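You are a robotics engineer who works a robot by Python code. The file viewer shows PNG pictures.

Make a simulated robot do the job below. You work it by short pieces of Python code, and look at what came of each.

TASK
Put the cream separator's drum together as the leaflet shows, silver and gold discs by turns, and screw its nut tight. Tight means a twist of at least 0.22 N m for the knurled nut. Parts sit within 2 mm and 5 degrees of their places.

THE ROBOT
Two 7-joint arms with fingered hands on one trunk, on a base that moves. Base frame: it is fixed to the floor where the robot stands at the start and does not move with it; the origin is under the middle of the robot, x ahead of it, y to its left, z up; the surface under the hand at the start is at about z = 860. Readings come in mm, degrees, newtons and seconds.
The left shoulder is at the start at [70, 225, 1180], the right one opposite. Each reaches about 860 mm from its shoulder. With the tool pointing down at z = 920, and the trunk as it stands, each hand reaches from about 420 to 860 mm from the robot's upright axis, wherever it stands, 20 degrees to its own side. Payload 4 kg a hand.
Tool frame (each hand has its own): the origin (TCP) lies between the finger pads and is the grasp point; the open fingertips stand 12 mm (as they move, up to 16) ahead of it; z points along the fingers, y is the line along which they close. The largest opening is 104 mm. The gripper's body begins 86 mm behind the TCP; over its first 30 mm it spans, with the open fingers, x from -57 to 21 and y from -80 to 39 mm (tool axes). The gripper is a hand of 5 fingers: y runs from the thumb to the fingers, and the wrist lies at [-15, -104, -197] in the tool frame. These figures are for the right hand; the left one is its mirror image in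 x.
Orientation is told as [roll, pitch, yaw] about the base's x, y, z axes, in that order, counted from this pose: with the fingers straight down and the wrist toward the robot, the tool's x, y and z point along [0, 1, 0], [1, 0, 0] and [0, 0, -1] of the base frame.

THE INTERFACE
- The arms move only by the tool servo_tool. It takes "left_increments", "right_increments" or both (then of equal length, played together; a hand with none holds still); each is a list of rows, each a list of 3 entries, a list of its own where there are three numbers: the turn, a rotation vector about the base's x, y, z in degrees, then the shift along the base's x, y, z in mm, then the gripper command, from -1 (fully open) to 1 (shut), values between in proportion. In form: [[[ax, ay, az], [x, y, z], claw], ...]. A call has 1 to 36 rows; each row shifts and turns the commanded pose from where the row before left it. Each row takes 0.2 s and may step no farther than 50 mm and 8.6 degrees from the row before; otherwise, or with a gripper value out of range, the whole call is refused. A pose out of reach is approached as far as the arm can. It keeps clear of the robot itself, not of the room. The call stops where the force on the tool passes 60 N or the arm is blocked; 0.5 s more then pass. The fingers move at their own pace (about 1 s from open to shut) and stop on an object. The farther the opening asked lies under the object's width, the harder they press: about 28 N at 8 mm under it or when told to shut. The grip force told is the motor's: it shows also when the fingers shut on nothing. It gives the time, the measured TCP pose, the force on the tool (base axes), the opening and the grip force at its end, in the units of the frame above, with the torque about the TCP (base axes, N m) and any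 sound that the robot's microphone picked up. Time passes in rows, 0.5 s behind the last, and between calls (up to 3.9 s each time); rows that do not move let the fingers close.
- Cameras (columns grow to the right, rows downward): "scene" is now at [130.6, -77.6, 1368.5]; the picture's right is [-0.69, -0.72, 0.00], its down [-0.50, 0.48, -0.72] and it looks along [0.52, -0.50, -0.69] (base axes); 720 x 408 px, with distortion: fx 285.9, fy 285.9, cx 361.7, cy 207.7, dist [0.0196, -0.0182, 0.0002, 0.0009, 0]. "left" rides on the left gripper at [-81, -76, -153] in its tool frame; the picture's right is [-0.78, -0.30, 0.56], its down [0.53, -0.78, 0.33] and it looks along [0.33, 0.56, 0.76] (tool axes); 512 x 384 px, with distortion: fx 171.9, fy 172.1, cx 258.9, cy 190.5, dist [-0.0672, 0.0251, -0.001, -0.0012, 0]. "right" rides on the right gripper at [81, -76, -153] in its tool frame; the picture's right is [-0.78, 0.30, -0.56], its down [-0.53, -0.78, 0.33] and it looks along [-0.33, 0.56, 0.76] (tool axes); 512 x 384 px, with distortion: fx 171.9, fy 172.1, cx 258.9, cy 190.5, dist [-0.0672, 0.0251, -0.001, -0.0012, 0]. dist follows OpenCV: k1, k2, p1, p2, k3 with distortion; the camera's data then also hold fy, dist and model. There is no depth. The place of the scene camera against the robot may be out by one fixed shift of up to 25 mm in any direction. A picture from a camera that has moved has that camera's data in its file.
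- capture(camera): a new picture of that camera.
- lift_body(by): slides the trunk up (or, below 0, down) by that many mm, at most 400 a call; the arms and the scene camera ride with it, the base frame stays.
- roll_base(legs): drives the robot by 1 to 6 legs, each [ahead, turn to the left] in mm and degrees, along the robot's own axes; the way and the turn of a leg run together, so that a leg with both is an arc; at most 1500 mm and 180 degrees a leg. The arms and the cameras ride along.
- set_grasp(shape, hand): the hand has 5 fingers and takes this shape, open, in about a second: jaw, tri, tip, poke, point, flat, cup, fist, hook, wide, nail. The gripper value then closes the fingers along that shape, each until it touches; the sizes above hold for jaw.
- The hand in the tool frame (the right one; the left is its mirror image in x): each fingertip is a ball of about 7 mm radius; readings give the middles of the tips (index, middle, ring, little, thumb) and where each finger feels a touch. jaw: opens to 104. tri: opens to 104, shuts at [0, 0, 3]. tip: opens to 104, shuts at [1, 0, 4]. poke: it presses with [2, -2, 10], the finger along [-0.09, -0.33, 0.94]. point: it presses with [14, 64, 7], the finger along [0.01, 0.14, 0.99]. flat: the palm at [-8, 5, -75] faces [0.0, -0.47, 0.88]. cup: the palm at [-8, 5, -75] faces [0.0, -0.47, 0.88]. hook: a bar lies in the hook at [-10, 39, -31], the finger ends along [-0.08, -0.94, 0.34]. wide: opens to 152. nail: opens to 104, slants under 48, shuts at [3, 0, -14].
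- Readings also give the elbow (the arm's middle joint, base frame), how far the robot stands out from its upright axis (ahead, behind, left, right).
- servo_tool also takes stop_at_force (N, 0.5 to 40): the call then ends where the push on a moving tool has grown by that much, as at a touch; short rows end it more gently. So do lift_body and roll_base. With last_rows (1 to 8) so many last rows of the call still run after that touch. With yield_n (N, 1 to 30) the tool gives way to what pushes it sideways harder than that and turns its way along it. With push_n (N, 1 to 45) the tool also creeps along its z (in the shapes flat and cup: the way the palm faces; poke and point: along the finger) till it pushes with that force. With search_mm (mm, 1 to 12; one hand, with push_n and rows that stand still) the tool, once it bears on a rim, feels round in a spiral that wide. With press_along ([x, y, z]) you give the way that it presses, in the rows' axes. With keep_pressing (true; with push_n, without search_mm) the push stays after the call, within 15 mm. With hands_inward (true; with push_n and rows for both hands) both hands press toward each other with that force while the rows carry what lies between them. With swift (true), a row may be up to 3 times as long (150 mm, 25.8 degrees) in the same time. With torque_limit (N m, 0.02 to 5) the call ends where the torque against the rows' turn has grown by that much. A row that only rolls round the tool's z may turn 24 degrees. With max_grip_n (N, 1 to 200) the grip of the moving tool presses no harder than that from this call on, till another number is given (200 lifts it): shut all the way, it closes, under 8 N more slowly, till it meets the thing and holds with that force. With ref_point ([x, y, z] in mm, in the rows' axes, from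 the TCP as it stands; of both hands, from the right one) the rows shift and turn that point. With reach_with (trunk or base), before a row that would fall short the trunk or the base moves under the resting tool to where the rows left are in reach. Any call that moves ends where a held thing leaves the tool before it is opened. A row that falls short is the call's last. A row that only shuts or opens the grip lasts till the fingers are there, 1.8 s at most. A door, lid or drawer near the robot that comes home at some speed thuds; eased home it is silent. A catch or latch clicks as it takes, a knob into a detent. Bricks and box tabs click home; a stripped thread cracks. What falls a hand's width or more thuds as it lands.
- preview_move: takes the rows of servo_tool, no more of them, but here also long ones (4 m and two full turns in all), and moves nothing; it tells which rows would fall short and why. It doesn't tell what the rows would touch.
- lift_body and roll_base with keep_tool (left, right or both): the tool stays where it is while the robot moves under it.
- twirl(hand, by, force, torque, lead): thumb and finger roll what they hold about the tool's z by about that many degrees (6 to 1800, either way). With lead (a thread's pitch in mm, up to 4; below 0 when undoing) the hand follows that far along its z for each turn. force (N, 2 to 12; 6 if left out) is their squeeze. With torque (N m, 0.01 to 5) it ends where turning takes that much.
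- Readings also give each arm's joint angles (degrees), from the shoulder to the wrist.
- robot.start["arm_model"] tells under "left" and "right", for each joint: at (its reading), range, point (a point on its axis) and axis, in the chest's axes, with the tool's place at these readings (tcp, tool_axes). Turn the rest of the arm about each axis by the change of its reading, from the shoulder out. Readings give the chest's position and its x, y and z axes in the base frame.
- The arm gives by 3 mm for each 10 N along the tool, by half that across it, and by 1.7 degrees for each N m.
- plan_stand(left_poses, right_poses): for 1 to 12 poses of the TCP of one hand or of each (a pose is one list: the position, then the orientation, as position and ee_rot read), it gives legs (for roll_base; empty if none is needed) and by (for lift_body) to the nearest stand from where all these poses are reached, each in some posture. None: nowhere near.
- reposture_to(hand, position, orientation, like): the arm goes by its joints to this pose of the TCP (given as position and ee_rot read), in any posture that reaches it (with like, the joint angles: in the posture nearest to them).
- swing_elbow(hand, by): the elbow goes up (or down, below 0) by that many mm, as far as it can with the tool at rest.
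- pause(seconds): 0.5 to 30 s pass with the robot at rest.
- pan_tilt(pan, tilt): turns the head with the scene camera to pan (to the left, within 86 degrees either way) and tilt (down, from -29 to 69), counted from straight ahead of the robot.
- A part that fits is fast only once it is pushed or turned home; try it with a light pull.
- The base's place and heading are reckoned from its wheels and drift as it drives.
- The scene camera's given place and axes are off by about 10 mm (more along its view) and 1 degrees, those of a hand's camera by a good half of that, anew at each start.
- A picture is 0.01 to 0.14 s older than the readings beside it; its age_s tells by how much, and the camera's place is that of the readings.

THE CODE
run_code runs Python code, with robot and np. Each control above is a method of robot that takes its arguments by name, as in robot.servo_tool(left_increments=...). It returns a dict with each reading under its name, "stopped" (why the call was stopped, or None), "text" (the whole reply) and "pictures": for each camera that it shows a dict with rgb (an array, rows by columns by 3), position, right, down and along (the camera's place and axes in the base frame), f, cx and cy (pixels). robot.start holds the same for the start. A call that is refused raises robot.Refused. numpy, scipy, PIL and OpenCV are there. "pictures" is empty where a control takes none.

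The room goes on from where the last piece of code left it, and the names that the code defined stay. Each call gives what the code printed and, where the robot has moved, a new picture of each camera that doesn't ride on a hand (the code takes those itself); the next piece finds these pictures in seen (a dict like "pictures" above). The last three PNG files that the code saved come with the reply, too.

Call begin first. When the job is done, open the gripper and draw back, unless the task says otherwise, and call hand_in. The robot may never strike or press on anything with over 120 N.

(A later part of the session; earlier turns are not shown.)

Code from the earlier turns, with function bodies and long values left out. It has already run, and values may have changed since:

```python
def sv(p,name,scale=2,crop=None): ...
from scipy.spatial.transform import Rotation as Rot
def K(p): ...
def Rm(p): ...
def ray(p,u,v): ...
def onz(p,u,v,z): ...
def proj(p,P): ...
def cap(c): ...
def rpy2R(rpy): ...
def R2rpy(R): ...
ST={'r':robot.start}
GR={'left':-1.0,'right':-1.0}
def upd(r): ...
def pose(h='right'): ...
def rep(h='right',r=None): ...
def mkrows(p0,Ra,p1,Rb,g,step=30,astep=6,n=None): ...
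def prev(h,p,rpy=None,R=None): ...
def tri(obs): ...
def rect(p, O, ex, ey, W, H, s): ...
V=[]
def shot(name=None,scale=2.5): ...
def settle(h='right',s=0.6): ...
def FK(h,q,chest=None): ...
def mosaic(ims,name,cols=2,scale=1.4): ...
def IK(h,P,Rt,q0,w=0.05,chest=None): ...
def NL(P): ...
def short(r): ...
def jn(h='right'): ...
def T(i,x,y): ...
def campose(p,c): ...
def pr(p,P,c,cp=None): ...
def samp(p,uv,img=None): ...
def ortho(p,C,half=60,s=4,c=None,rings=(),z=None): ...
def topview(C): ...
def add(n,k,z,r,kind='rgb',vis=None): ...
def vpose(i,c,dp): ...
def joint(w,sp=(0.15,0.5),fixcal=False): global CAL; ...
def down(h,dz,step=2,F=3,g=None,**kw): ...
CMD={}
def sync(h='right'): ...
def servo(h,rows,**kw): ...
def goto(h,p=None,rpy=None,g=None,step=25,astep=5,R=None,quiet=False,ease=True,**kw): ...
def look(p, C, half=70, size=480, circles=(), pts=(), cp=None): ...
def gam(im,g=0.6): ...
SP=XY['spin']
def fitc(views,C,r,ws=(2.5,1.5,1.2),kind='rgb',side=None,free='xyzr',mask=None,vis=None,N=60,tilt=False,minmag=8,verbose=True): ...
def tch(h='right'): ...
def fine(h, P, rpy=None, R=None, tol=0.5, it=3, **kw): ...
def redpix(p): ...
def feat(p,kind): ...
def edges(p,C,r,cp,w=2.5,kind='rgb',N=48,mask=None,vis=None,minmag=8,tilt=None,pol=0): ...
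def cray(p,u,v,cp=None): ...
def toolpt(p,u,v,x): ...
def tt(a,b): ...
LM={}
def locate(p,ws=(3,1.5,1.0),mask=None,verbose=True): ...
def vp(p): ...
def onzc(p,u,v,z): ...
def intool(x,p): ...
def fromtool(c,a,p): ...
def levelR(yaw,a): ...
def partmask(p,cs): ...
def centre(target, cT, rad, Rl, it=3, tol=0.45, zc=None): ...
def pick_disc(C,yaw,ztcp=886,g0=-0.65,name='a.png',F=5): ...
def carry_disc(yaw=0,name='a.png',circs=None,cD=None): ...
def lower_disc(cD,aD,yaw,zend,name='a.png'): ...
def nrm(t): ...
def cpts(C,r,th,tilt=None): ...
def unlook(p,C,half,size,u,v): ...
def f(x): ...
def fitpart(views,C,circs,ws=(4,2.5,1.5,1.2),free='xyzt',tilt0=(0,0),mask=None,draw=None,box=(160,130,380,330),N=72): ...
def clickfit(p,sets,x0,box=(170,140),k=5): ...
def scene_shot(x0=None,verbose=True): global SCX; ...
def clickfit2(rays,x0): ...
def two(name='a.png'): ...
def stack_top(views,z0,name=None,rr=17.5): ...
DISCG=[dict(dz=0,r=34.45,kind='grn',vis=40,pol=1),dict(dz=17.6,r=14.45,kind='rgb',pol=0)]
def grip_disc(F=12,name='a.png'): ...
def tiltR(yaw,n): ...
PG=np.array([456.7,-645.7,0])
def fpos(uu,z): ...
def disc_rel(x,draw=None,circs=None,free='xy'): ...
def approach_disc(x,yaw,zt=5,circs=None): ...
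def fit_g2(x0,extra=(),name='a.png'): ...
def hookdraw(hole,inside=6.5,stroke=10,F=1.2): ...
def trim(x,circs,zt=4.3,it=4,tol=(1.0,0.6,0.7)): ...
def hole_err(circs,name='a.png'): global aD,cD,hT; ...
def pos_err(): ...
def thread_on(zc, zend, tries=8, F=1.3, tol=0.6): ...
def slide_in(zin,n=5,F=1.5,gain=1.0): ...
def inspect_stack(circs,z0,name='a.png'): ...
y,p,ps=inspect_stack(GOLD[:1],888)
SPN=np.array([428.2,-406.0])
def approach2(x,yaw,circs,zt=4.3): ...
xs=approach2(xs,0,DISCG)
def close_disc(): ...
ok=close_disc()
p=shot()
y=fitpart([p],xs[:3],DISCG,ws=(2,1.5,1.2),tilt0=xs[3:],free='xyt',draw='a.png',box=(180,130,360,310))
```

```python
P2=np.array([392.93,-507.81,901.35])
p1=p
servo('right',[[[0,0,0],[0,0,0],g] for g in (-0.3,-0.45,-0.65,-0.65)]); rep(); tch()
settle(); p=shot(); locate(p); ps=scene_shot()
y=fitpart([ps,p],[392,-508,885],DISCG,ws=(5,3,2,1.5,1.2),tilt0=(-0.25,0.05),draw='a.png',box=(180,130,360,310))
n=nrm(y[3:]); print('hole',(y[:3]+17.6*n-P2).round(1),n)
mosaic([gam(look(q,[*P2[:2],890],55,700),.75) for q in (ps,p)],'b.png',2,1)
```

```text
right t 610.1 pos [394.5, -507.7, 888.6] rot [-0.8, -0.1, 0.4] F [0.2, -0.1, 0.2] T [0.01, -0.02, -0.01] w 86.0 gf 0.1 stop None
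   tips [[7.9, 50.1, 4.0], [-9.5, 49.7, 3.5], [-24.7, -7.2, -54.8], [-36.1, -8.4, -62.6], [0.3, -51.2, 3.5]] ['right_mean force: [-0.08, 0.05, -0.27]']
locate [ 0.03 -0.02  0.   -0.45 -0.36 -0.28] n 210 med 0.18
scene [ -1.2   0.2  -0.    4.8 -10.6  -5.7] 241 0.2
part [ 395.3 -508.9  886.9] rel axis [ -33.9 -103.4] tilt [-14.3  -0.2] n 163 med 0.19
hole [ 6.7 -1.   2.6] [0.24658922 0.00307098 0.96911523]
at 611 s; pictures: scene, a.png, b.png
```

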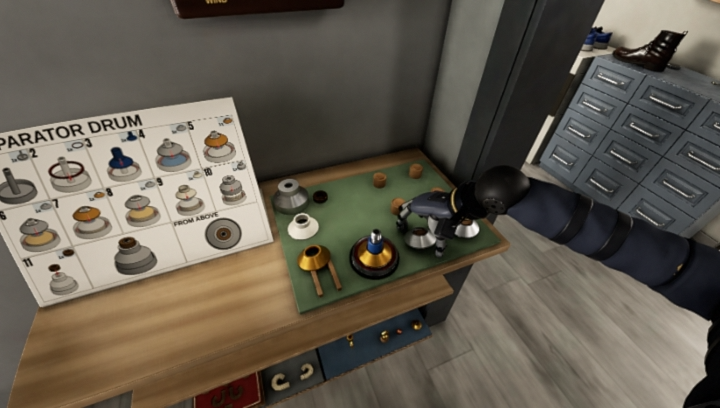

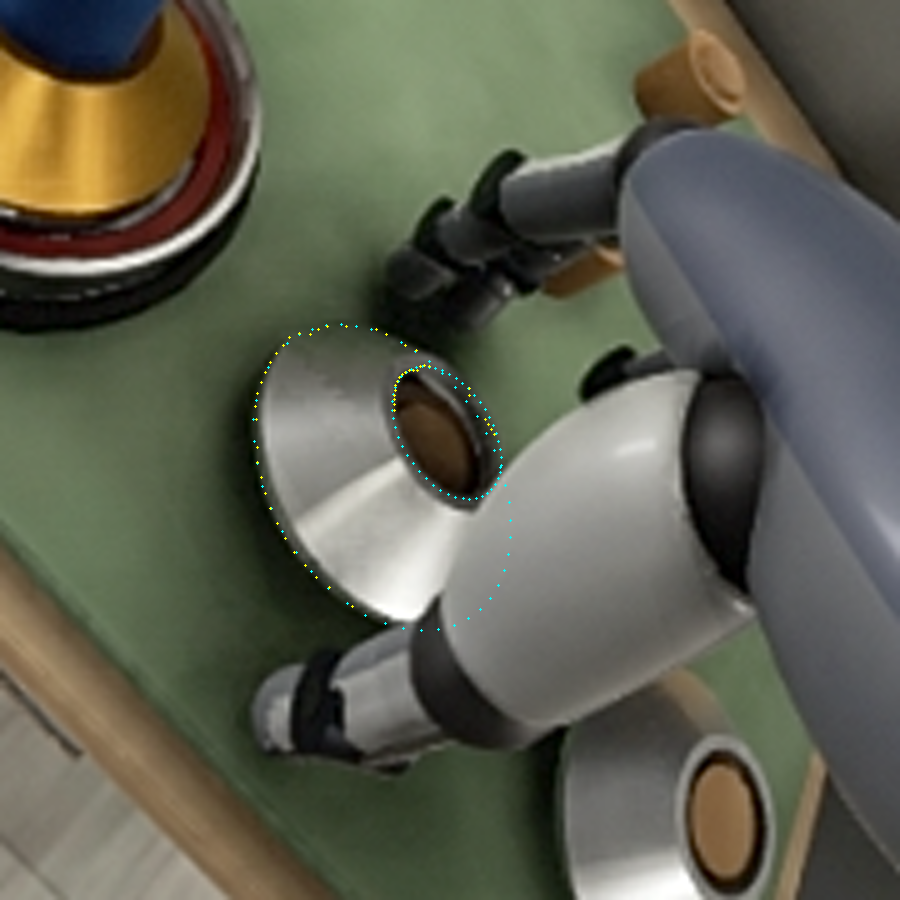

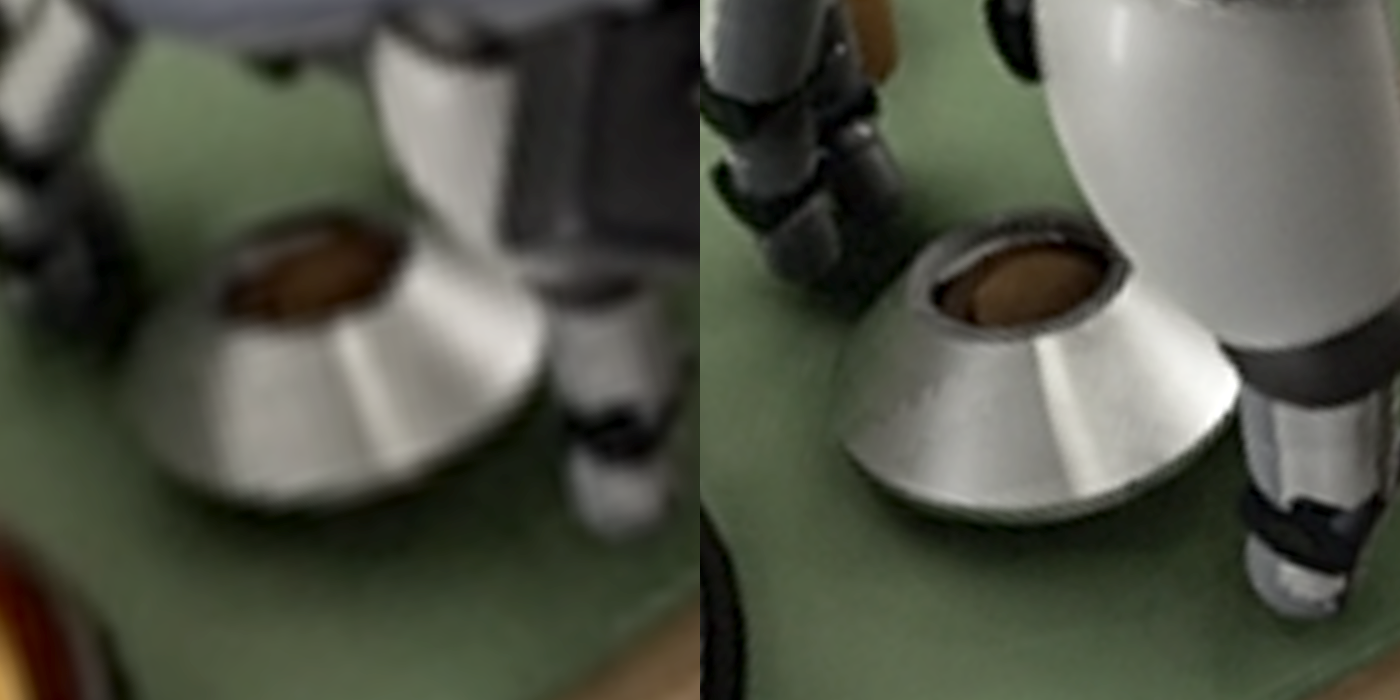

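```python
P=CMD['right'][0]
goto('right',P+[0,0,8],step=3,stop_at_force=2,quiet=True); goto('right',[P[0],P[1],950],step=12,quiet=True)
r=robot.set_grasp(shape='poke',hand='right'); upd(r); sync(); servo('right',[[[0,0,0],[0,0,0],1]]*2); tch()
PG_old=PG.copy(); PG=P2.copy()
def fit_disc(x0,circs,extra=(),name='a.png',view=None):
    goto('right',[x0[0]+15,x0[1]-35,950],[0,0,0] if view is None else view,step=15,quiet=True); settle(); pb=shot(); locate(pb,verbose=False); ps=scene_shot(verbose=False)
    vs=list(extra)+[ps,pb]
    x=fitpart(vs,x0[:3],circs,ws=(5,3,2,1.5,1.2),tilt0=x0[3:],draw=name,box=(140,160,320,340)); n=nrm(x[3:]); hole=x[:3]+17.6*n
    print('hole',(hole-PG).round(1).tolist(),'tilt',np.degrees(np.arccos(n[2])).round(1),'az',np.degrees(np.arctan2(n[1],n[0])).round(0)); return x,hole
y,hole=fit_disc(y,DISCG,name='b.png')
pa=hookdraw(hole)
y,hole=fit_disc(np.r_[393.5,-508,884.5,-0.08,0],DISCG,[pa])
```

```text
tips [[2.5, 0.5, 2.9], [-9.2, -4.6, -45.9], [-26.0, -7.1, -54.4], [-36.7, -8.4, -60.9], [5.9, -2.5, -40.7]] ['right_mean force: [0.11, -0.12, -0.23]']
part [ 396.6 -509.2  882.3] rel axis [ -32.6 -103.6] tilt [-16.5   3.5] n 217 med 0.21
hole [8.6, -2.4, -2.2] tilt 16.8 az -12.0
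right t 624.9 pos [393.1, -509.3, 912.2] rot [-0.2, -0.2, -15.2] F [0.2, -0.3, 0.6] T [0.0, -0.02, -0.02] w 0.0 gf 0.1 stop stopped in row 12 (right hand): the force on the tool changed by as much as was asked; the commanded pose now lies on the row's line, as far along as the tool got
   tips [[2.5, 0.5, 2.9], [-9.2, -4.6, -45.9], [-26.0, -7.1, -54.4], [-36.7, -8.4, -60.9], [5.9, -2.5, -40.7]] ['right_touch: [[4.6, 4.1, 10.8], -, -, -, -]']
right t 627.6 pos [384.3, -508.1, 910.7] rot [-0.2, -0.2, -15.2] F [0.7, -0.3, 1.3] T [0.0, -0.01, -0.01] w 0.0 gf 0.1 stop None
   tips [[3.0, -2.5, 1.8], [-9.2, -4.6, -45.9], [-26.0, -7.1, -54.4], [-36.7, -8.4, -60.9], [6.9, -4.3, -40.3]] ['right_touch: [[2.6, -2.6, 8.5], -, -, -, -]']
part [ 394.2 -508.4  884.3] rel axis [ -35.  -102.9] tilt [-8.7  1.9] n 313 med 0.17
hole [4.0, -1.2, 0.3] tilt 8.9 az -12.0
at 633 s; pictures: scene, b.png, a.png
```

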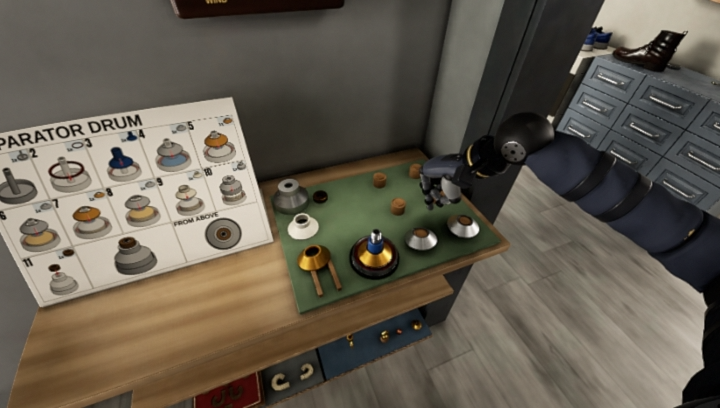

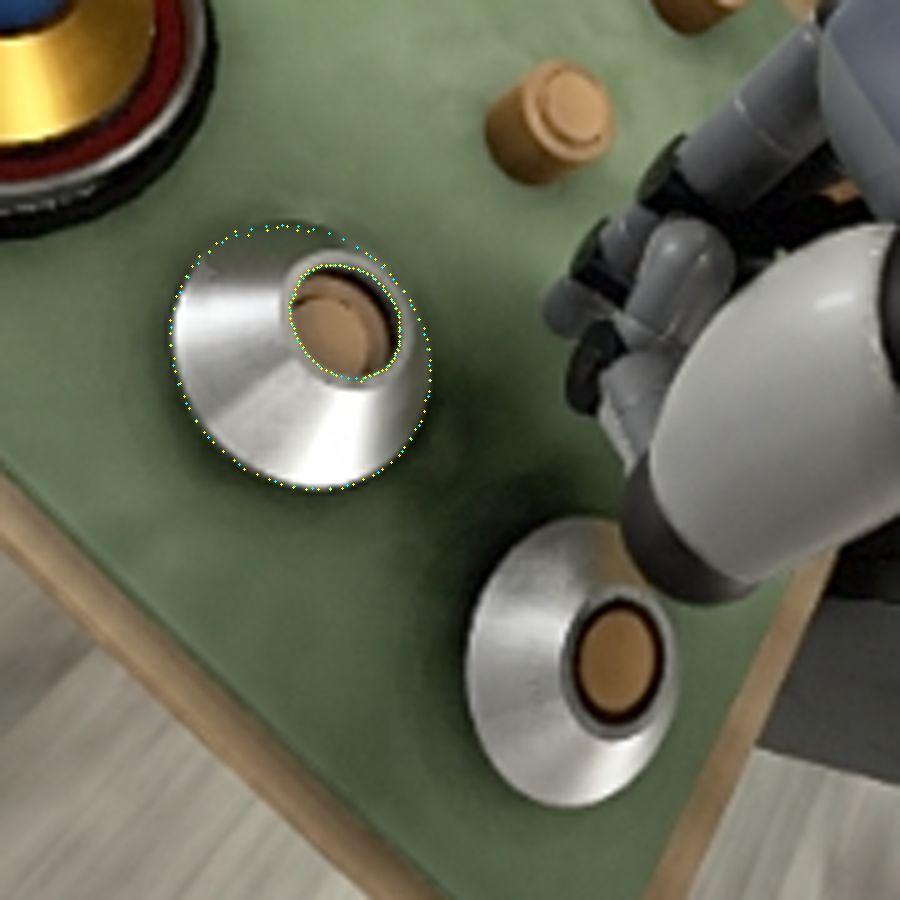

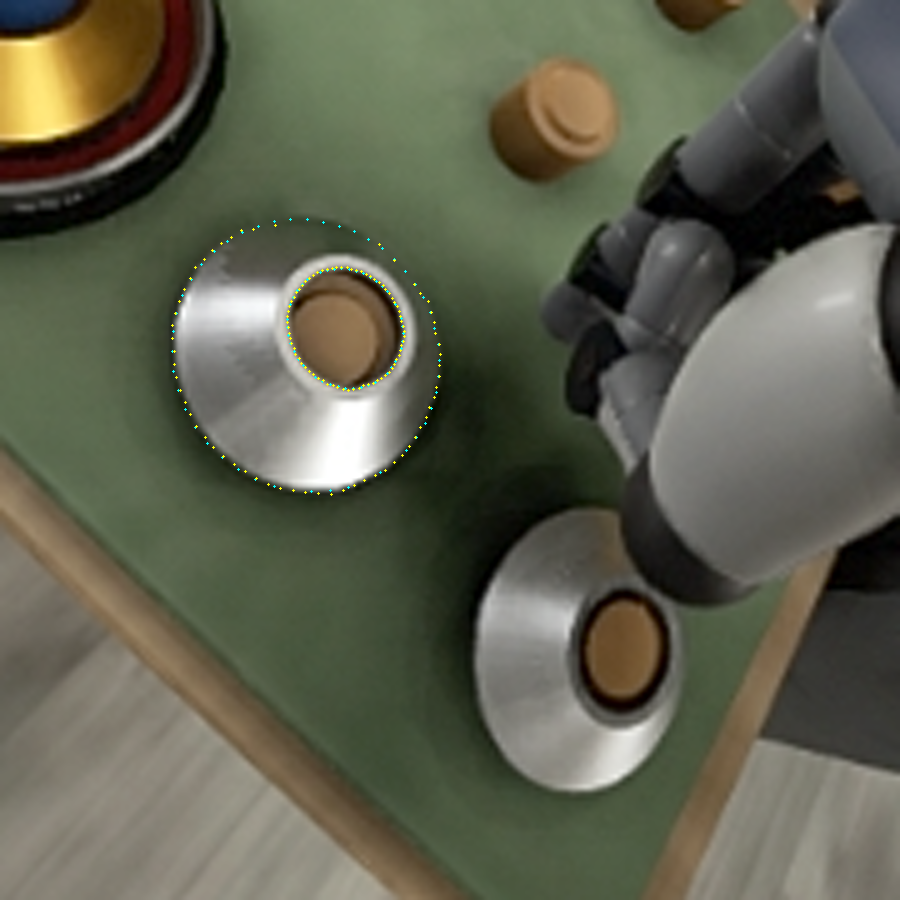

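```python
pa=hookdraw(hole,inside=6.5,stroke=11,F=1.5)
y,hole=fit_disc(np.r_[393.5,-508,884.0,-0.04,0],DISCG,[pa])
```

```text
right t 639.9 pos [388.0, -508.7, 911.6] rot [0.2, -0.1, -16.4] F [1.0, 0.2, 1.2] T [0.02, 0.01, 0.01] w 0.0 gf 0.0 stop stopped in row 15 (right hand): the force on the tool changed by as much as was asked; the commanded pose now lies on the row's line, as far along as the tool got
   tips [[1.9, -0.3, 3.4], [-9.2, -4.6, -45.9], [-26.0, -7.1, -54.4], [-36.7, -8.4, -60.9], [5.6, -2.9, -41.2]] ['right_touch: [[4.7, 2.8, 11.3], -, -, -, -]']
right t 643.0 pos [378.3, -505.4, 913.7] rot [0.2, -0.1, -16.4] F [0.4, 0.7, -0.2] T [-0.01, -0.03, -0.03] w 0.0 gf 0.1 stop None
   tips [[2.0, 2.1, 3.2], [-9.2, -4.6, -45.9], [-26.0, -7.1, -54.4], [-36.7, -8.4, -60.9], [5.6, -2.9, -41.2]] []
part [ 394.5 -508.6  884. ] rel axis [ -34.7 -103. ] tilt [-1.4  0.6] n 325 med 0.17
hole [2.0, -0.9, 0.2] tilt 1.6 az -23.0
at 649 s; pictures: scene, a.png
```

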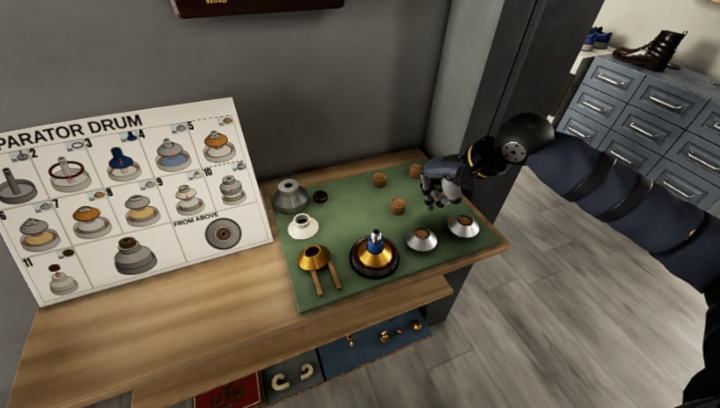

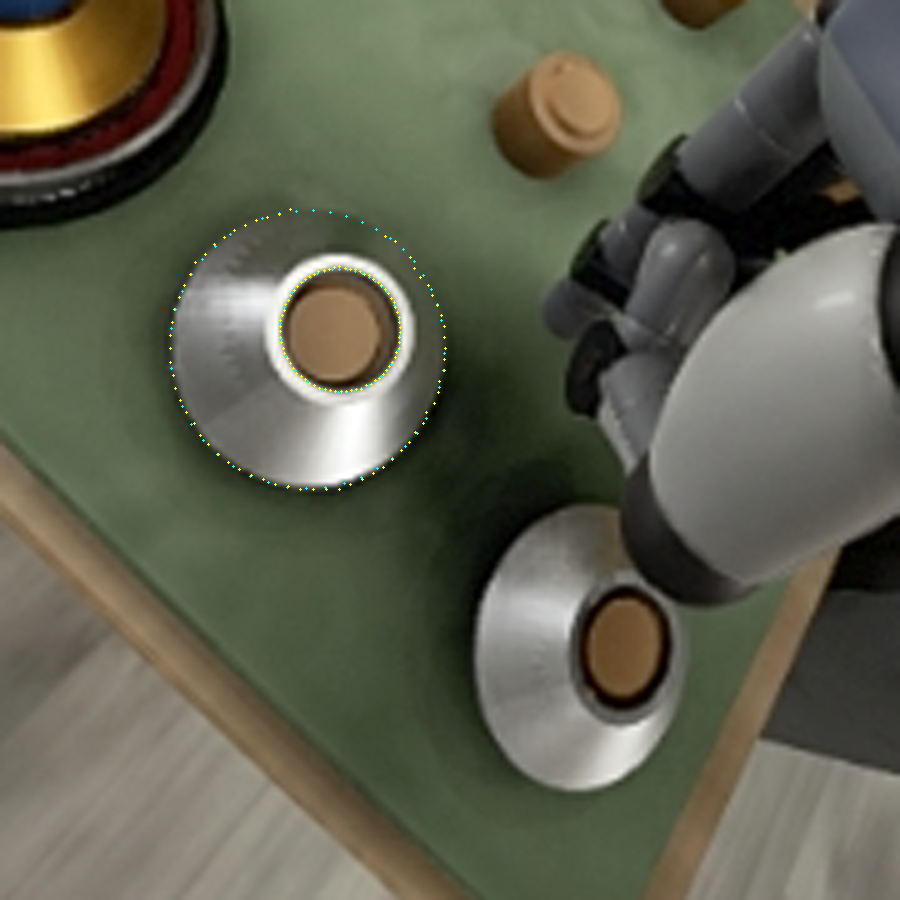

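```python
r=robot.set_grasp(shape='tri',hand='right'); upd(r); sync(); GR['right']=-1
ps=scene_shot(verbose=False)
def trim(x,circs,zt=4.3,it=5,tol=(1.2,0.45,0.6),bias=0.45):
    for i in range(it+1):
        c,gF,gT=disc_rel(x,circs=circs)
        p=V[-1]; locate(p,verbose=False); zc=((x[:3]-p['tcp_true'])@p['Rt_true'])[2]
        # a change of depth moves the fitted centre along the line of sight
        yy=fitpart([p],x[:3],circs,ws=(1.5,1.2),tilt0=x[3:],free='xy'); c2,a2=intool(yy,p)
        e=np.array([c2[0],c2[1]+bias,c2[2]-zt]); print('   true in tool',c2.round(1),'e',e.round(1))
        if (abs(e)<tol).all() or i==it: break
        d=pose('right')[1]@e*0.85
        servo('right',[[[0,0,0],(d/2).tolist(),GR['right']]]*2)
    return c2,e
def approach3(x,yaw,circs,zt=4.3,pitch=1.5):
    R=tiltR(yaw,nrm(x[3:])); R=R@Rot.from_rotvec([pitch,0,0],degrees=True).as_matrix(); print(R2rpy(R)); Tt=x[:3]-R@np.array([0,-0.4,zt])
    goto('right',np.r_[Tt[:2],CMD['right'][0][2]],R=R,g=-0.65,step=15,quiet=True)
    goto('right',Tt+[0,0,35],R=R,g=-0.65,step=15,quiet=True)
    goto('right',Tt+[0,0,7],R=R,step=6,stop_at_force=3,quiet=True)
    goto('right',Tt,step=1.5,stop_at_force=2.5)
    servo('right',[[[0,0,0],[0,0,0],g] for g in (-0.55,-0.47,-0.43,-0.43)])
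    c,e=trim(x,circs,zt); tch(); return x
xs=y.copy(); xs[3:]=[-0.01,0.0]
approach3(xs,-10,DISCG)
```

```text
[ -0.09955276   2.06423193 -10.00309601]
right t 657.0 pos [396.0, -509.1, 887.5] rot [-0.1, 1.9, -9.9] F [0.1, 0.1, -0.3] T [0.0, -0.04, -0.01] w 86.7 gf 0.1 stop None
part [ 395.8 -508.4  884. ] rel axis [ -33.4 -102.9] tilt [-0.6  0. ] n 80 med 0.2
disc in tool [ 0.7 -0.3  3.6] [-0.    -0.023 -1.   ] gaps fingers 3.5 3.7 thumb 4.3 w 76.3
part [ 395.6 -508.8  884. ] rel axis [ -33.5 -103.2] tilt [-0.6  0. ] n 80 med 0.22
   true in tool [ 0.7 -0.4  3.3] e [ 0.7  0.  -1. ]
part [ 395.2 -508.1  884. ] rel axis [ -34.  -102.6] tilt [-0.6  0. ] n 77 med 0.26
disc in tool [-0.1 -1.8  5.6] [-0.    -0.023 -1.   ] gaps fingers 5.1 5.0 thumb 2.8 w 76.3
part [ 395.8 -508.8  884. ] rel axis [ -33.4 -103.3] tilt [-0.6  0. ] n 78 med 0.25
   true in tool [-0.  -1.8  5.5] e [-0.  -1.3  1.2]
part [ 396.2 -508.7  884. ] rel axis [ -33.  -103.1] tilt [-0.6  0. ] n 83 med 0.22
disc in tool [0.5 1.8 5. ] [-0.    -0.023 -1.   ] gaps fingers 1.5 1.7 thumb 6.3 w 76.3
part [ 395.7 -508.9  884. ] rel axis [ -33.4 -103.4] tilt [-0.6  0. ] n 81 med 0.25
   true in tool [0.8 1.4 4.1] e [ 0.8  1.8 -0.2]
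part [ 396.4 -509.3  884. ] rel axis [ -32.8 -103.8] tilt [-0.6  0. ] n 75 med 0.19
disc in tool [-1.3 -0.6  4.1] [-0.    -0.023 -1.   ] gaps fingers 4.1 3.6 thumb 4.0 w 76.3
part [ 396. -509.  884.] rel axis [ -33.2 -103.4] tilt [-0.6  0. ] n 78 med 0.23
   true in tool [-1.3 -0.6  4. ] e [-1.3 -0.2 -0.3]
part [ 394.9 -508.1  884. ] rel axis [ -34.3 -102.6] tilt [-0.6  0. ] n 75 med 0.2
disc in tool [ 1.5 -1.7  4.2] [-0.    -0.023 -1.   ] gaps fingers 4.7 5.2 thumb 2.9 w 76.3
part [ 395.8 -508.8  884. ] rel axis [ -33.4 -103.3] tilt [-0.6  0. ] n 77 med 0.23
   true in tool [ 1.6 -1.8  3.9] e [ 1.6 -1.3 -0.4]
part [ 396.7 -508.4  884. ] rel axis [ -32.4 -102.9] tilt [-0.6  0. ] n 80 med 0.24
disc in tool [0.6 1.9 5.8] [-0.    -0.023 -1.   ] gaps fingers 1.4 1.6 thumb 6.4 w 76.3
part [ 395.9 -509.   884. ] rel axis [ -33.3 -103.5] tilt [-0.6  0. ] n 82 med 0.29
   true in tool [0.8 1.6 5.4] e [0.8 2.1 1.1]
   tips [[7.7, 44.1, 4.2], [-9.5, 43.7, 4.6], [-26.0, -7.1, -54.4], [-36.0, -8.0, -62.3], [-0.1, -46.0, 4.1]] ['right_mean force: [-0.12, -0.07, 0.5]']
at 666 s; pictures: scene
```

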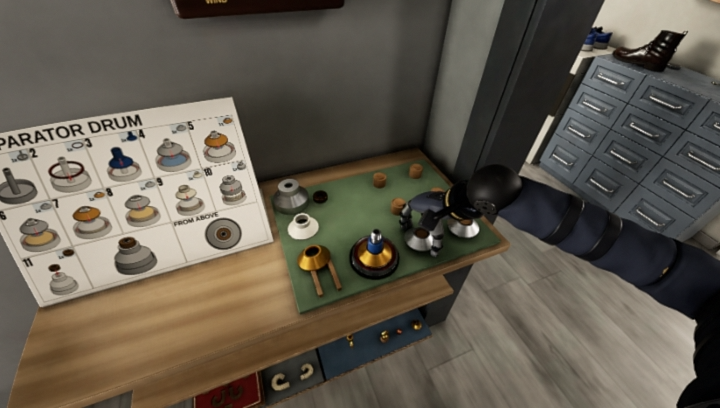

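```python
def meas_disc(x,circs):
    settle(); p=shot(); locate(p,verbose=False)
    import io,contextlib
    with contextlib.redirect_stdout(io.StringIO()):
        yy=fitpart([p],x[:3],circs,ws=(2.5,1.5,1.2),tilt0=x[3:],free='xy')
    return intool(yy,p)[0]
def trim(x,circs,zt=4.3,it=14,tol=(1.5,0.5,0.6),bias=0.45,T0=None):
    Ts=[] if T0 is None else list(T0)
    for i in range(it+1):
        c=meas_disc(x,circs); e=np.array([c[0],c[1]+bias,c[2]-zt]); P,R=CMD['right']
        Ts.append(P+R@e); print('  in tool',c.round(1),'e',e.round(1))
        if (abs(e)<tol).all(): return c,True
        if i==it: break
        d=np.mean(Ts,0)-P
        j=np.array([0,0,0.6])
        servo('right',[[[0,0,0],(d/2+j).tolist(),GR['right']],[[0,0,0],(d/2-j).tolist(),GR['right']]])
    return c,False
P,R=CMD['right']
c,ok=trim(xs,DISCG,T0=[P+R@np.array([0.3,0.9,0.3])]*4); print(ok); tch()
```

```text
in tool [0.7 1.6 5.5] e [0.7 2.1 1.2]
  in tool [-1.9  0.4  4.3] e [-1.9  0.9 -0. ]
  in tool [-2.4  1.2  3.1] e [-2.4  1.7 -1.2]
  in tool [-1.   0.   2.8] e [-1.   0.5 -1.5]
  in tool [-0.6  0.2  3.2] e [-0.6  0.6 -1.1]
  in tool [-1.7 -0.6  4.3] e [-1.7 -0.2  0. ]
  in tool [-1.7 -0.7  4.2] e [-1.7 -0.2 -0.1]
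  in tool [-1.7 -0.8  4.1] e [-1.7 -0.4 -0.2]
  in tool [-0.2 -1.7  4.1] e [-0.2 -1.3 -0.2]
  in tool [0.6 0.1 4.1] e [ 0.6  0.5 -0.2]
  in tool [ 0.8 -1.   4.4] e [ 0.8 -0.6  0.1]
  in tool [ 0.9 -1.   4.4] e [ 0.9 -0.6  0.1]
  in tool [ 0.8 -0.9  4.4] e [ 0.8 -0.5  0.1]
True
   tips [[7.7, 44.1, 4.2], [-9.5, 43.7, 4.6], [-26.0, -7.1, -54.4], [-36.0, -8.0, -62.3], [-0.1, -46.0, 4.1]] ['right_mean force: [-0.18, -0.08, -0.05]']
at 681 s; pictures: scene
```

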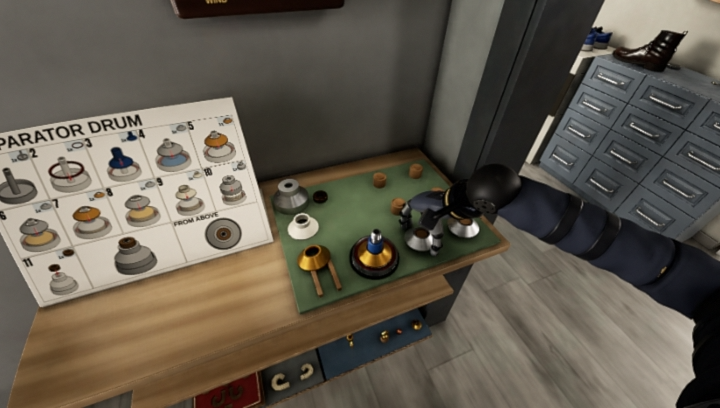

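```python
def touches(n=1):
    T=[]
    for i in range(n):
        r=servo('right',[[[0,0,0],[0,0,0],GR['right']]]*2); T.append([t if t is not None else [np.nan]*3 for t in r.get('right_touch',[None]*5)])
    return np.nanmean(np.array(T,float),0)[[0,1,4]].round(1)
for g in (-0.34,-0.27,-0.20):
    r=servo('right',[[[0,0,0],[0,0,0],g]]*2,max_grip_n=6); rep(); tch()
p=shot(); locate(p)
y=fitpart([p],xs[:3],DISCG,ws=(2,1.5,1.2),tilt0=xs[3:],free='xyt',draw='a.png',box=(180,130,360,310)); print(intool(y,p))
```

```text
right t 681.6 pos [397.3, -510.1, 889.2] rot [-0.1, 1.9, -9.9] F [1.0, 0.4, 0.8] T [0.0, 0.03, 0.01] w 71.2 gf 0.1 stop None
   tips [[8.7, 40.9, 4.0], [-8.4, 41.7, 4.0], [-24.9, -7.3, -56.5], [-36.2, -8.5, -62.7], [0.3, -42.4, 3.5]] ['right_mean force: [-0.47, 0.09, -0.09]']
right t 682.5 pos [397.4, -510.0, 889.2] rot [-0.1, 1.9, -9.9] F [0.6, 0.0, 0.3] T [0.01, 0.0, 0.04] w 68.1 gf 0.3 stop None
   tips [[7.7, 39.8, 4.1], [-8.7, 39.2, 3.9], [-25.2, -6.9, -55.0], [-36.0, -7.9, -62.1], [0.1, -41.4, 2.9]] ['right_mean force: [-0.02, -0.1, 0.18]']
right t 683.6 pos [397.3, -510.0, 889.2] rot [-0.1, 1.9, -9.9] F [-0.6, -0.2, -0.4] T [-0.03, 0.01, 0.0] w 63.2 gf 0.0 stop None
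   tips [[7.7, 38.5, 3.5], [-8.9, 37.9, 3.7], [-25.2, -6.9, -55.0], [-37.2, -8.0, -63.1], [-0.7, -38.4, 3.6]] ['right_mean force: [0.31, -0.07, 0.04]']
locate [ 0.07  0.06 -0.06 -0.62  0.03 -0.93] n 151 med 0.18
part [ 393.6 -508.6  884. ] rel axis [ -35.6 -103.1] tilt [ 2.5 -0.1] n 37 med 0.36
(array([ 0.79268122, -3.10002095,  4.38385187]), array([-0.00587905, -0.0783457 , -0.99690892]))
at 684 s; pictures: scene, a.png
```

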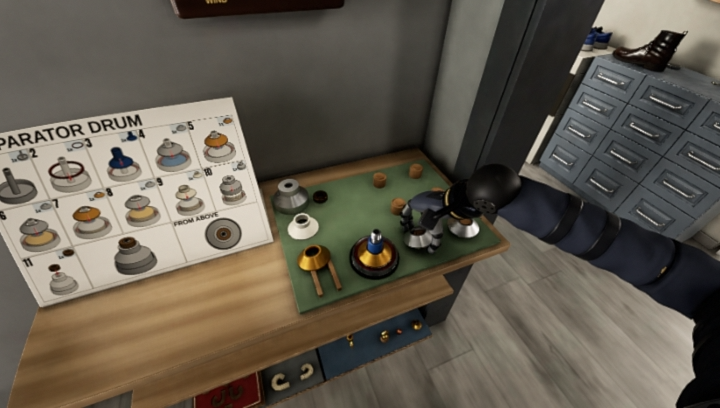

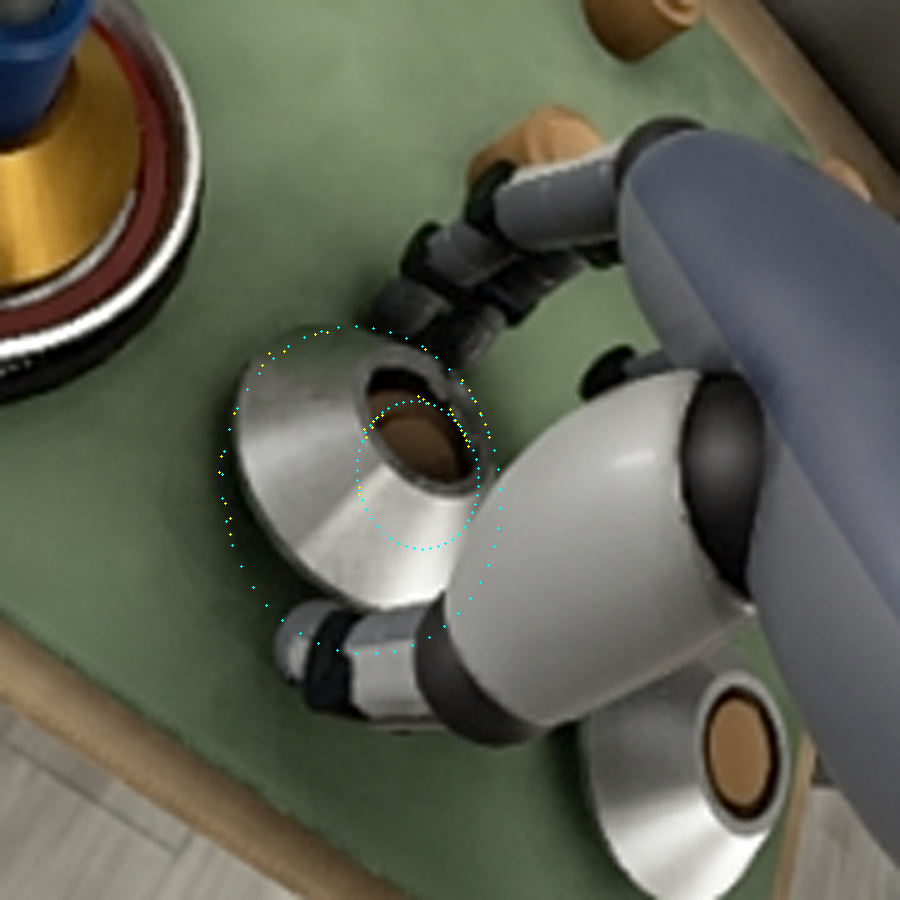

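```python
servo('right',[[[0,0,0],[0,0,0],g] for g in (-0.3,-0.45,-0.65,-0.65)])
P=CMD['right'][0]
goto('right',P+[0,0,8],step=3,stop_at_force=2,quiet=True); goto('right',[P[0],P[1],950],step=12,quiet=True)
y2,hole2=fit_disc(np.r_[396,-508,884,-0.25,-0.03],DISCG,name='b.png')
pb=V[-1]; ps=scene_shot(verbose=False)
x3=fitpart([ps,pb],[356.5,-609.5,884],DISCG,ws=(2,1.5,1.2))
goto('right',[375,-640,950],[0,0,-15],step=15,quiet=True); settle(); pc=shot(); locate(pc)
x3=fitpart([ps,pb,pc],x3[:3],DISCG,ws=(2,1.5,1.2),draw='a.png',box=(140,160,320,340)); jn()
```

```text
part [ 395.  -507.7  887.6] rel axis [ -34.2 -102.2] tilt [-20.2  -4. ] n 195 med 0.25
hole [8.1, 1.2, 2.8] tilt 20.5 az 11.0
part [ 356.4 -610.4  882.8] rel axis [ -72.8 -204.9] tilt [-1.4 -0.4] n 169 med 0.18
locate [-0.02  0.01 -0.04 -0.07 -0.01 -0.59] n 104 med 0.25
part [ 356.5 -609.7  883.7] rel axis [ -72.6 -204.2] tilt [-0.7 -0.5] n 305 med 0.14
   q [22.6, 78.1, -19.9, 105.9, 70.9, -60.0, 15.3] elbow [-37.2, -597.8, 1118.3] chest [53.6, -48.0, 1178.9]
at 694 s; pictures: scene, b.png, a.png
```

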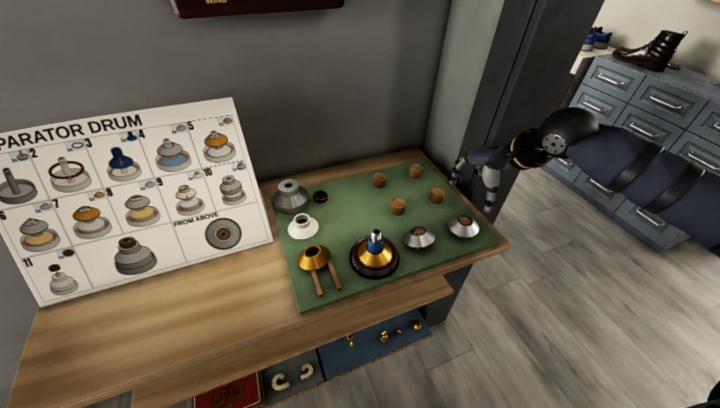

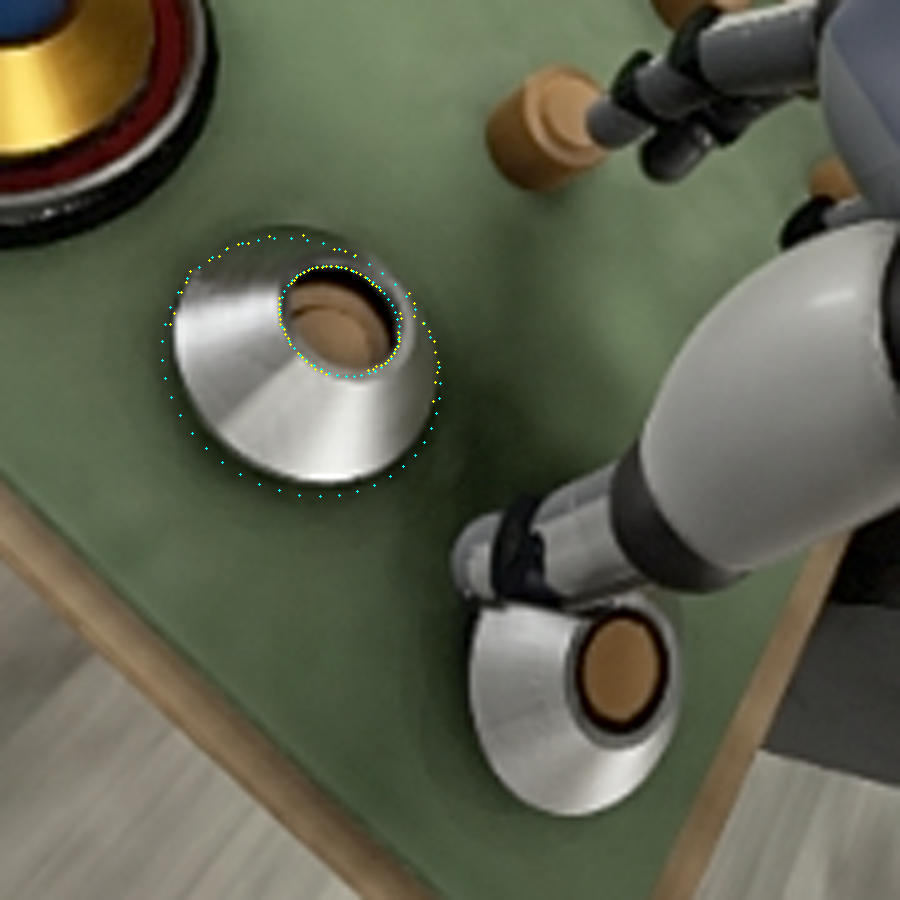

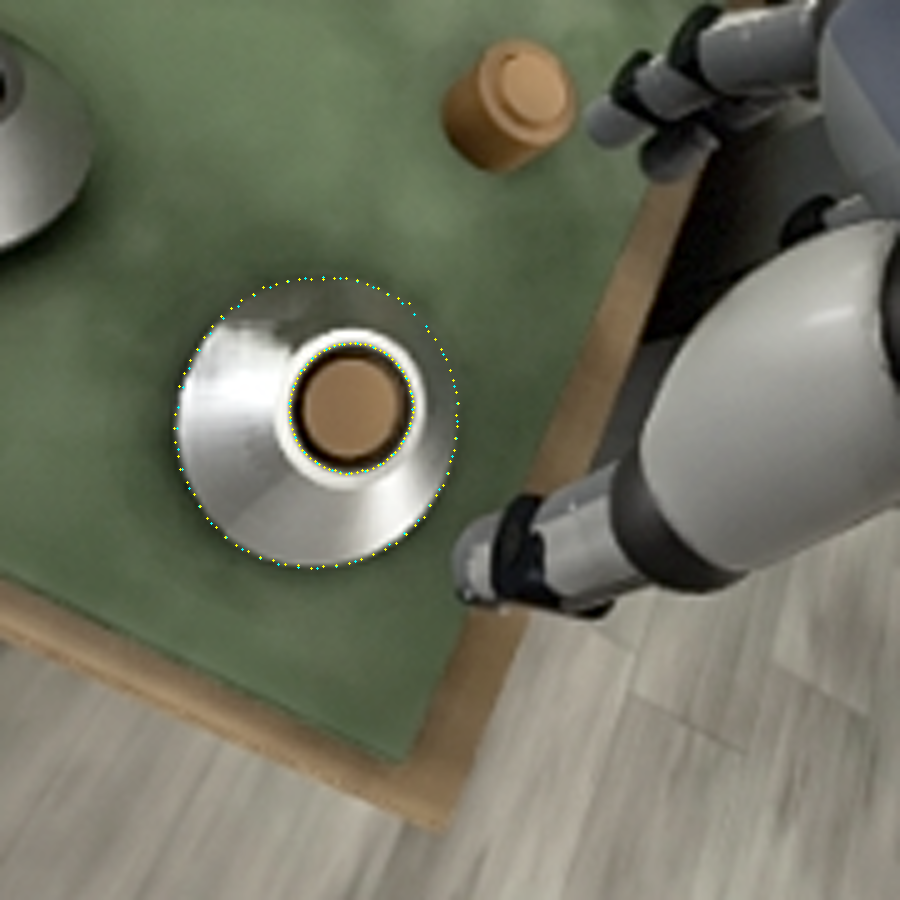

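```python
x3[3:]=0
def approach4(x,yaw,circs,zt=4.0,cy=0.5,pitch=0,tol=(1.3,0.45,0.6)):
    R=tiltR(yaw,nrm(x[3:])); R=R@Rot.from_rotvec([pitch,0,0],degrees=True).as_matrix(); Tt=x[:3]-R@np.array([0,0,zt])
    goto('right',np.r_[Tt[:2],CMD['right'][0][2]],R=R,g=-0.65,step=15,quiet=True)
    goto('right',Tt+[0,0,35],R=R,g=-0.65,step=15,quiet=True)
    goto('right',Tt+[0,0,7],R=R,step=6,stop_at_force=3,quiet=True)
    goto('right',Tt,step=1.5,stop_at_force=2.5); jn()
    servo('right',[[[0,0,0],[0,0,0],g] for g in (-0.55,-0.5,-0.5)])
    c,ok=trim(x,circs,zt,it=20,bias=-cy,tol=tol); tch(); return c,ok
c,ok=approach4(x3,-20,DISCG); print(c,ok)
p0=V[-1]; SEQ=[p0]
def closing_test(gs,p0,x,circs,thr=0.35):
    out=[]
    for g in gs:
        r=servo('right',[[[0,0,0],[0,0,0],g]]*3,max_grip_n=6); p=shot(); p['cp']=p0['cp']; SEQ.append(p)
        import io,contextlib
        with contextlib.redirect_stdout(io.StringIO()):
            ya=fitpart([p0],x[:3],circs,ws=(1.5,1.2),tilt0=x[3:],free='xyt'); yb=fitpart([p],x[:3],circs,ws=(2.5,1.5,1.2),tilt0=x[3:],free='xyt')
        Rt=p0['Rt']; dc=(yb[:3]-ya[:3])@Rt; dh=(yb[:3]+17.6*nrm(yb[3:])-ya[:3]-17.6*nrm(ya[3:]))@Rt
        t=np.array(r['right_fingertips'])
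        print('g',g,'w',r['right_gripper_width'],'gf',r['right_gripper_force'],'tips y',t[[0,1,4],1],'d centre',dc[:2].round(2),'d hole',dh[:2].round(2),r.get('right_touch'))
        if max(np.linalg.norm(dc),np.linalg.norm(dh))>thr: break
    return p
p=closing_test([-0.42,-0.36,-0.34,-0.32,-0.30,-0.28,-0.26],p0,x3,DISCG,thr=0.6)
mosaic([gam(q['rgb'][170:290,210:310],.75) for q in (p0,p)],'a.png',2,7)
```

```text
right t 701.2 pos [357.5, -610.5, 888.0] rot [-0.4, -0.3, -19.9] F [0.6, 0.1, -1.3] T [-0.01, -0.01, 0.03] w 87.7 gf 0.1 stop None
   q [11.5, 81.6, -23.1, 113.2, 57.8, -50.0, 33.4] elbow [-53.6, -596.0, 1126.4] chest [53.6, -48.0, 1178.9]
  in tool [1.3 0.1 4.6] e [ 1.3 -0.4  0.6]
  in tool [ 0.5 -0.6  2.2] e [ 0.5 -1.1 -1.8]
  in tool [-1.4  0.9  5.2] e [-1.4  0.4  1.2]
  in tool [ 0.2 -1.9  3.6] e [ 0.2 -2.4 -0.4]
  in tool [-0.4  1.   3.6] e [-0.4  0.5 -0.4]
  in tool [-0.4  1.1  3.7] e [-0.4  0.6 -0.3]
  in tool [-0.5  1.2  3.9] e [-0.5  0.7 -0.1]
  in tool [-0.4  1.1  3.6] e [-0.4  0.6 -0.4]
  in tool [-0.5  1.2  3.9] e [-0.5  0.7 -0.1]
  in tool [1.2 0.2 4.8] e [ 1.2 -0.3  0.8]
  in tool [2.3 0.2 5.3] e [ 2.3 -0.3  1.3]
  in tool [ 1.1 -0.4  4.5] e [ 1.1 -0.9  0.5]
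  in tool [0.5 0.8 3.7] e [ 0.5  0.3 -0.3]
   tips [[8.3, 46.7, 4.2], [-9.2, 46.8, 3.9], [-24.9, -7.1, -54.8], [-36.4, -8.2, -61.2], [-0.3, -47.3, 4.1]] ['right_mean force: [0.04, 0.13, 0.18]']
[0.53614364 0.77708417 3.66036058] True
g -0.42 w 78.4 gf 0.1 tips y [ 43.5  44.3 -44.7] d centre [-0.05 -0.19] d hole [ 0.04 -0.06] None
g -0.36 w 72.8 gf 0.0 tips y [ 42.8  42.3 -43.4] d centre [0.1  0.73] d hole [0.11 0.74] None
at 721 s; pictures: scene, a.png
```

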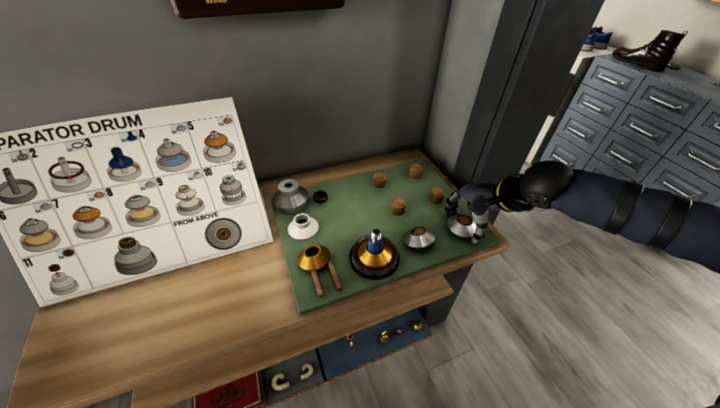

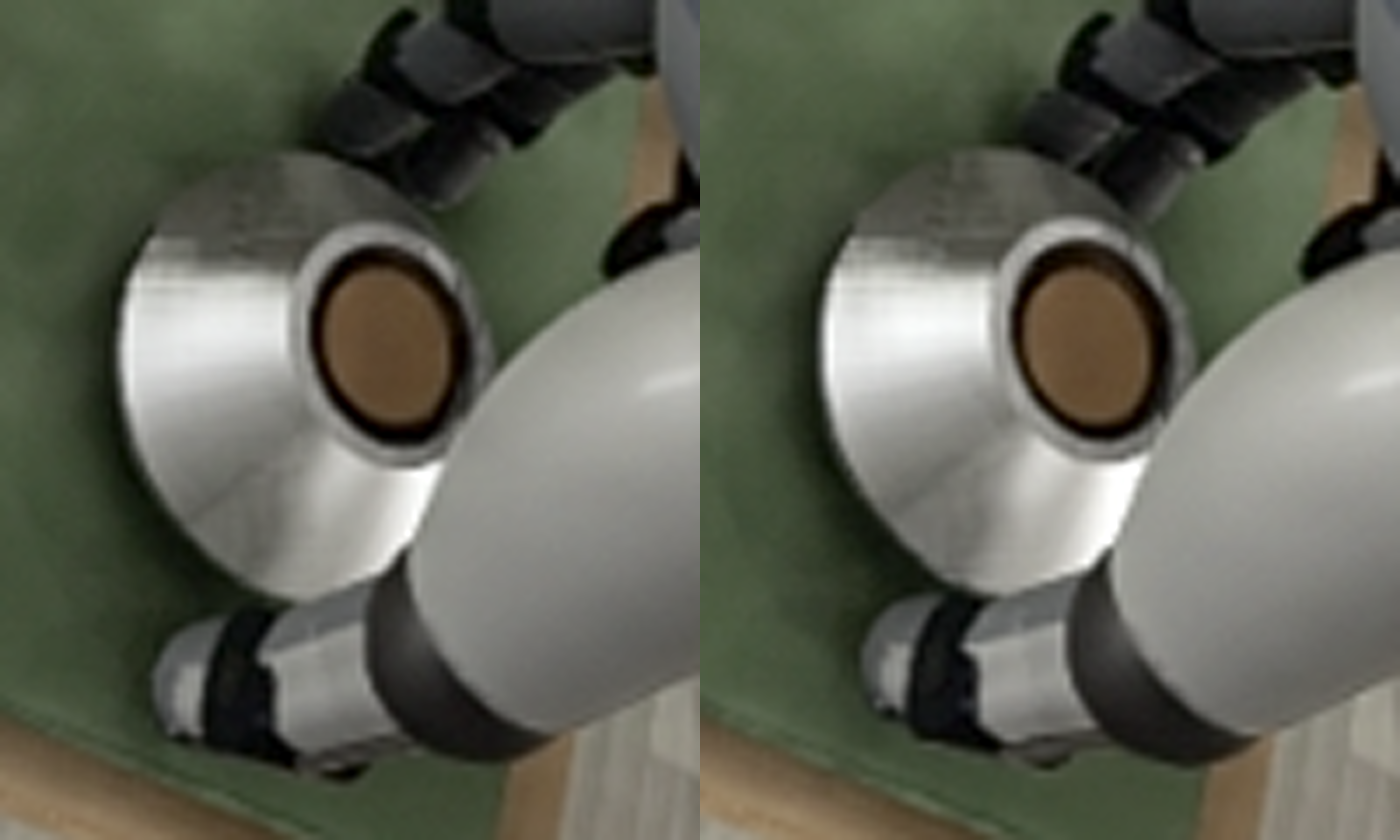

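```python
p=closing_test([-0.36,-0.345,-0.33],p0,x3,DISCG,thr=1.8)
mosaic([gam(q['rgb'][170:290,210:310],.75) for q in (p0,p)],'a.png',2,7); print(ST['r']['text'])
```

```text
g -0.36 w 74.3 gf 0.0 tips y [ 42.7  42.3 -43.4] d centre [0.1  0.78] d hole [0.1  0.75] None
g -0.345 w 73.0 gf 0.0 tips y [ 41.3  42.3 -43.2] d centre [0.2  0.73] d hole [0.13 0.74] None
g -0.33 w 67.7 gf 0.0 tips y [ 41.4  40.5 -41.7] d centre [-0.05  0.63] d hole [0.02 0.64] None
t: 723.6
left_position: [582.1, 67.2, 1149.9]
left_ee_rot: [0.0, 0.1, -21.2]
left_wrist_force: [0.3, -0.2, 0.0]
left_mean force: [0.2, -0.03, -0.14]
left_torque: [-0.02, -0.01, 0.01]
left_gripper_width: 103.7
left_gripper_force: 0.1
left_shape: jaw
left_fingertips: [[-5.9, 57.8, 3.2], [10.8, 59.3, 3.4], [28.0, 60.1, 0.1], [42.3, 56.9, -19.1], [-0.4, -58.1, 1.7]]
left_joint angles: [98.6, 73.0, -64.1, 124.3, 82.6, -93.3, 49.2]
left_elbow: [417.2, 386.1, 1203.4]
right_position: [355.4, -610.0, 887.2]
right_ee_rot: [-0.3, -0.3, -19.8]
right_wrist_force: [0.0, -0.8, 0.9]
right_mean force: [-0.01, 0.04, 0.15]
right_torque: [-0.03, -0.02, -0.01]
right_gripper_width: 67.7
right_gripper_force: 0.0
right_shape: tri
right_fingertips: [[8.7, 41.4, 4.1], [-9.5, 40.5, 4.4], [-25.1, -6.8, -55.1], [-36.9, -8.3, -62.3], [-0.5, -41.7, 2.8]]
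right_joint angles: [10.9, 82.0, -23.2, 113.4, 57.6, -49.5, 33.8]
right_elbow: [-54.4, -595.8, 1130.8]
right joints allow a turn about the tool's z of: [140.0, -190.0]
trunk travel left (down, up): [-674.0, 266.0]
robot x, y, heading: [54.2, -44.0, -21.2]
stands out: [557.0, 270.0, 608.0, 620.0]
chest position: [53.6, -48.0, 1178.9]
chest axes: [[0.9315, -0.3638, -0.0001], [0.3638, 0.9315, 0.0], [0.0001, -0.0001, 1.0]]
head pan, tilt: [-19.9, 45.0]
at 724 s; pictures: scene, a.png
```

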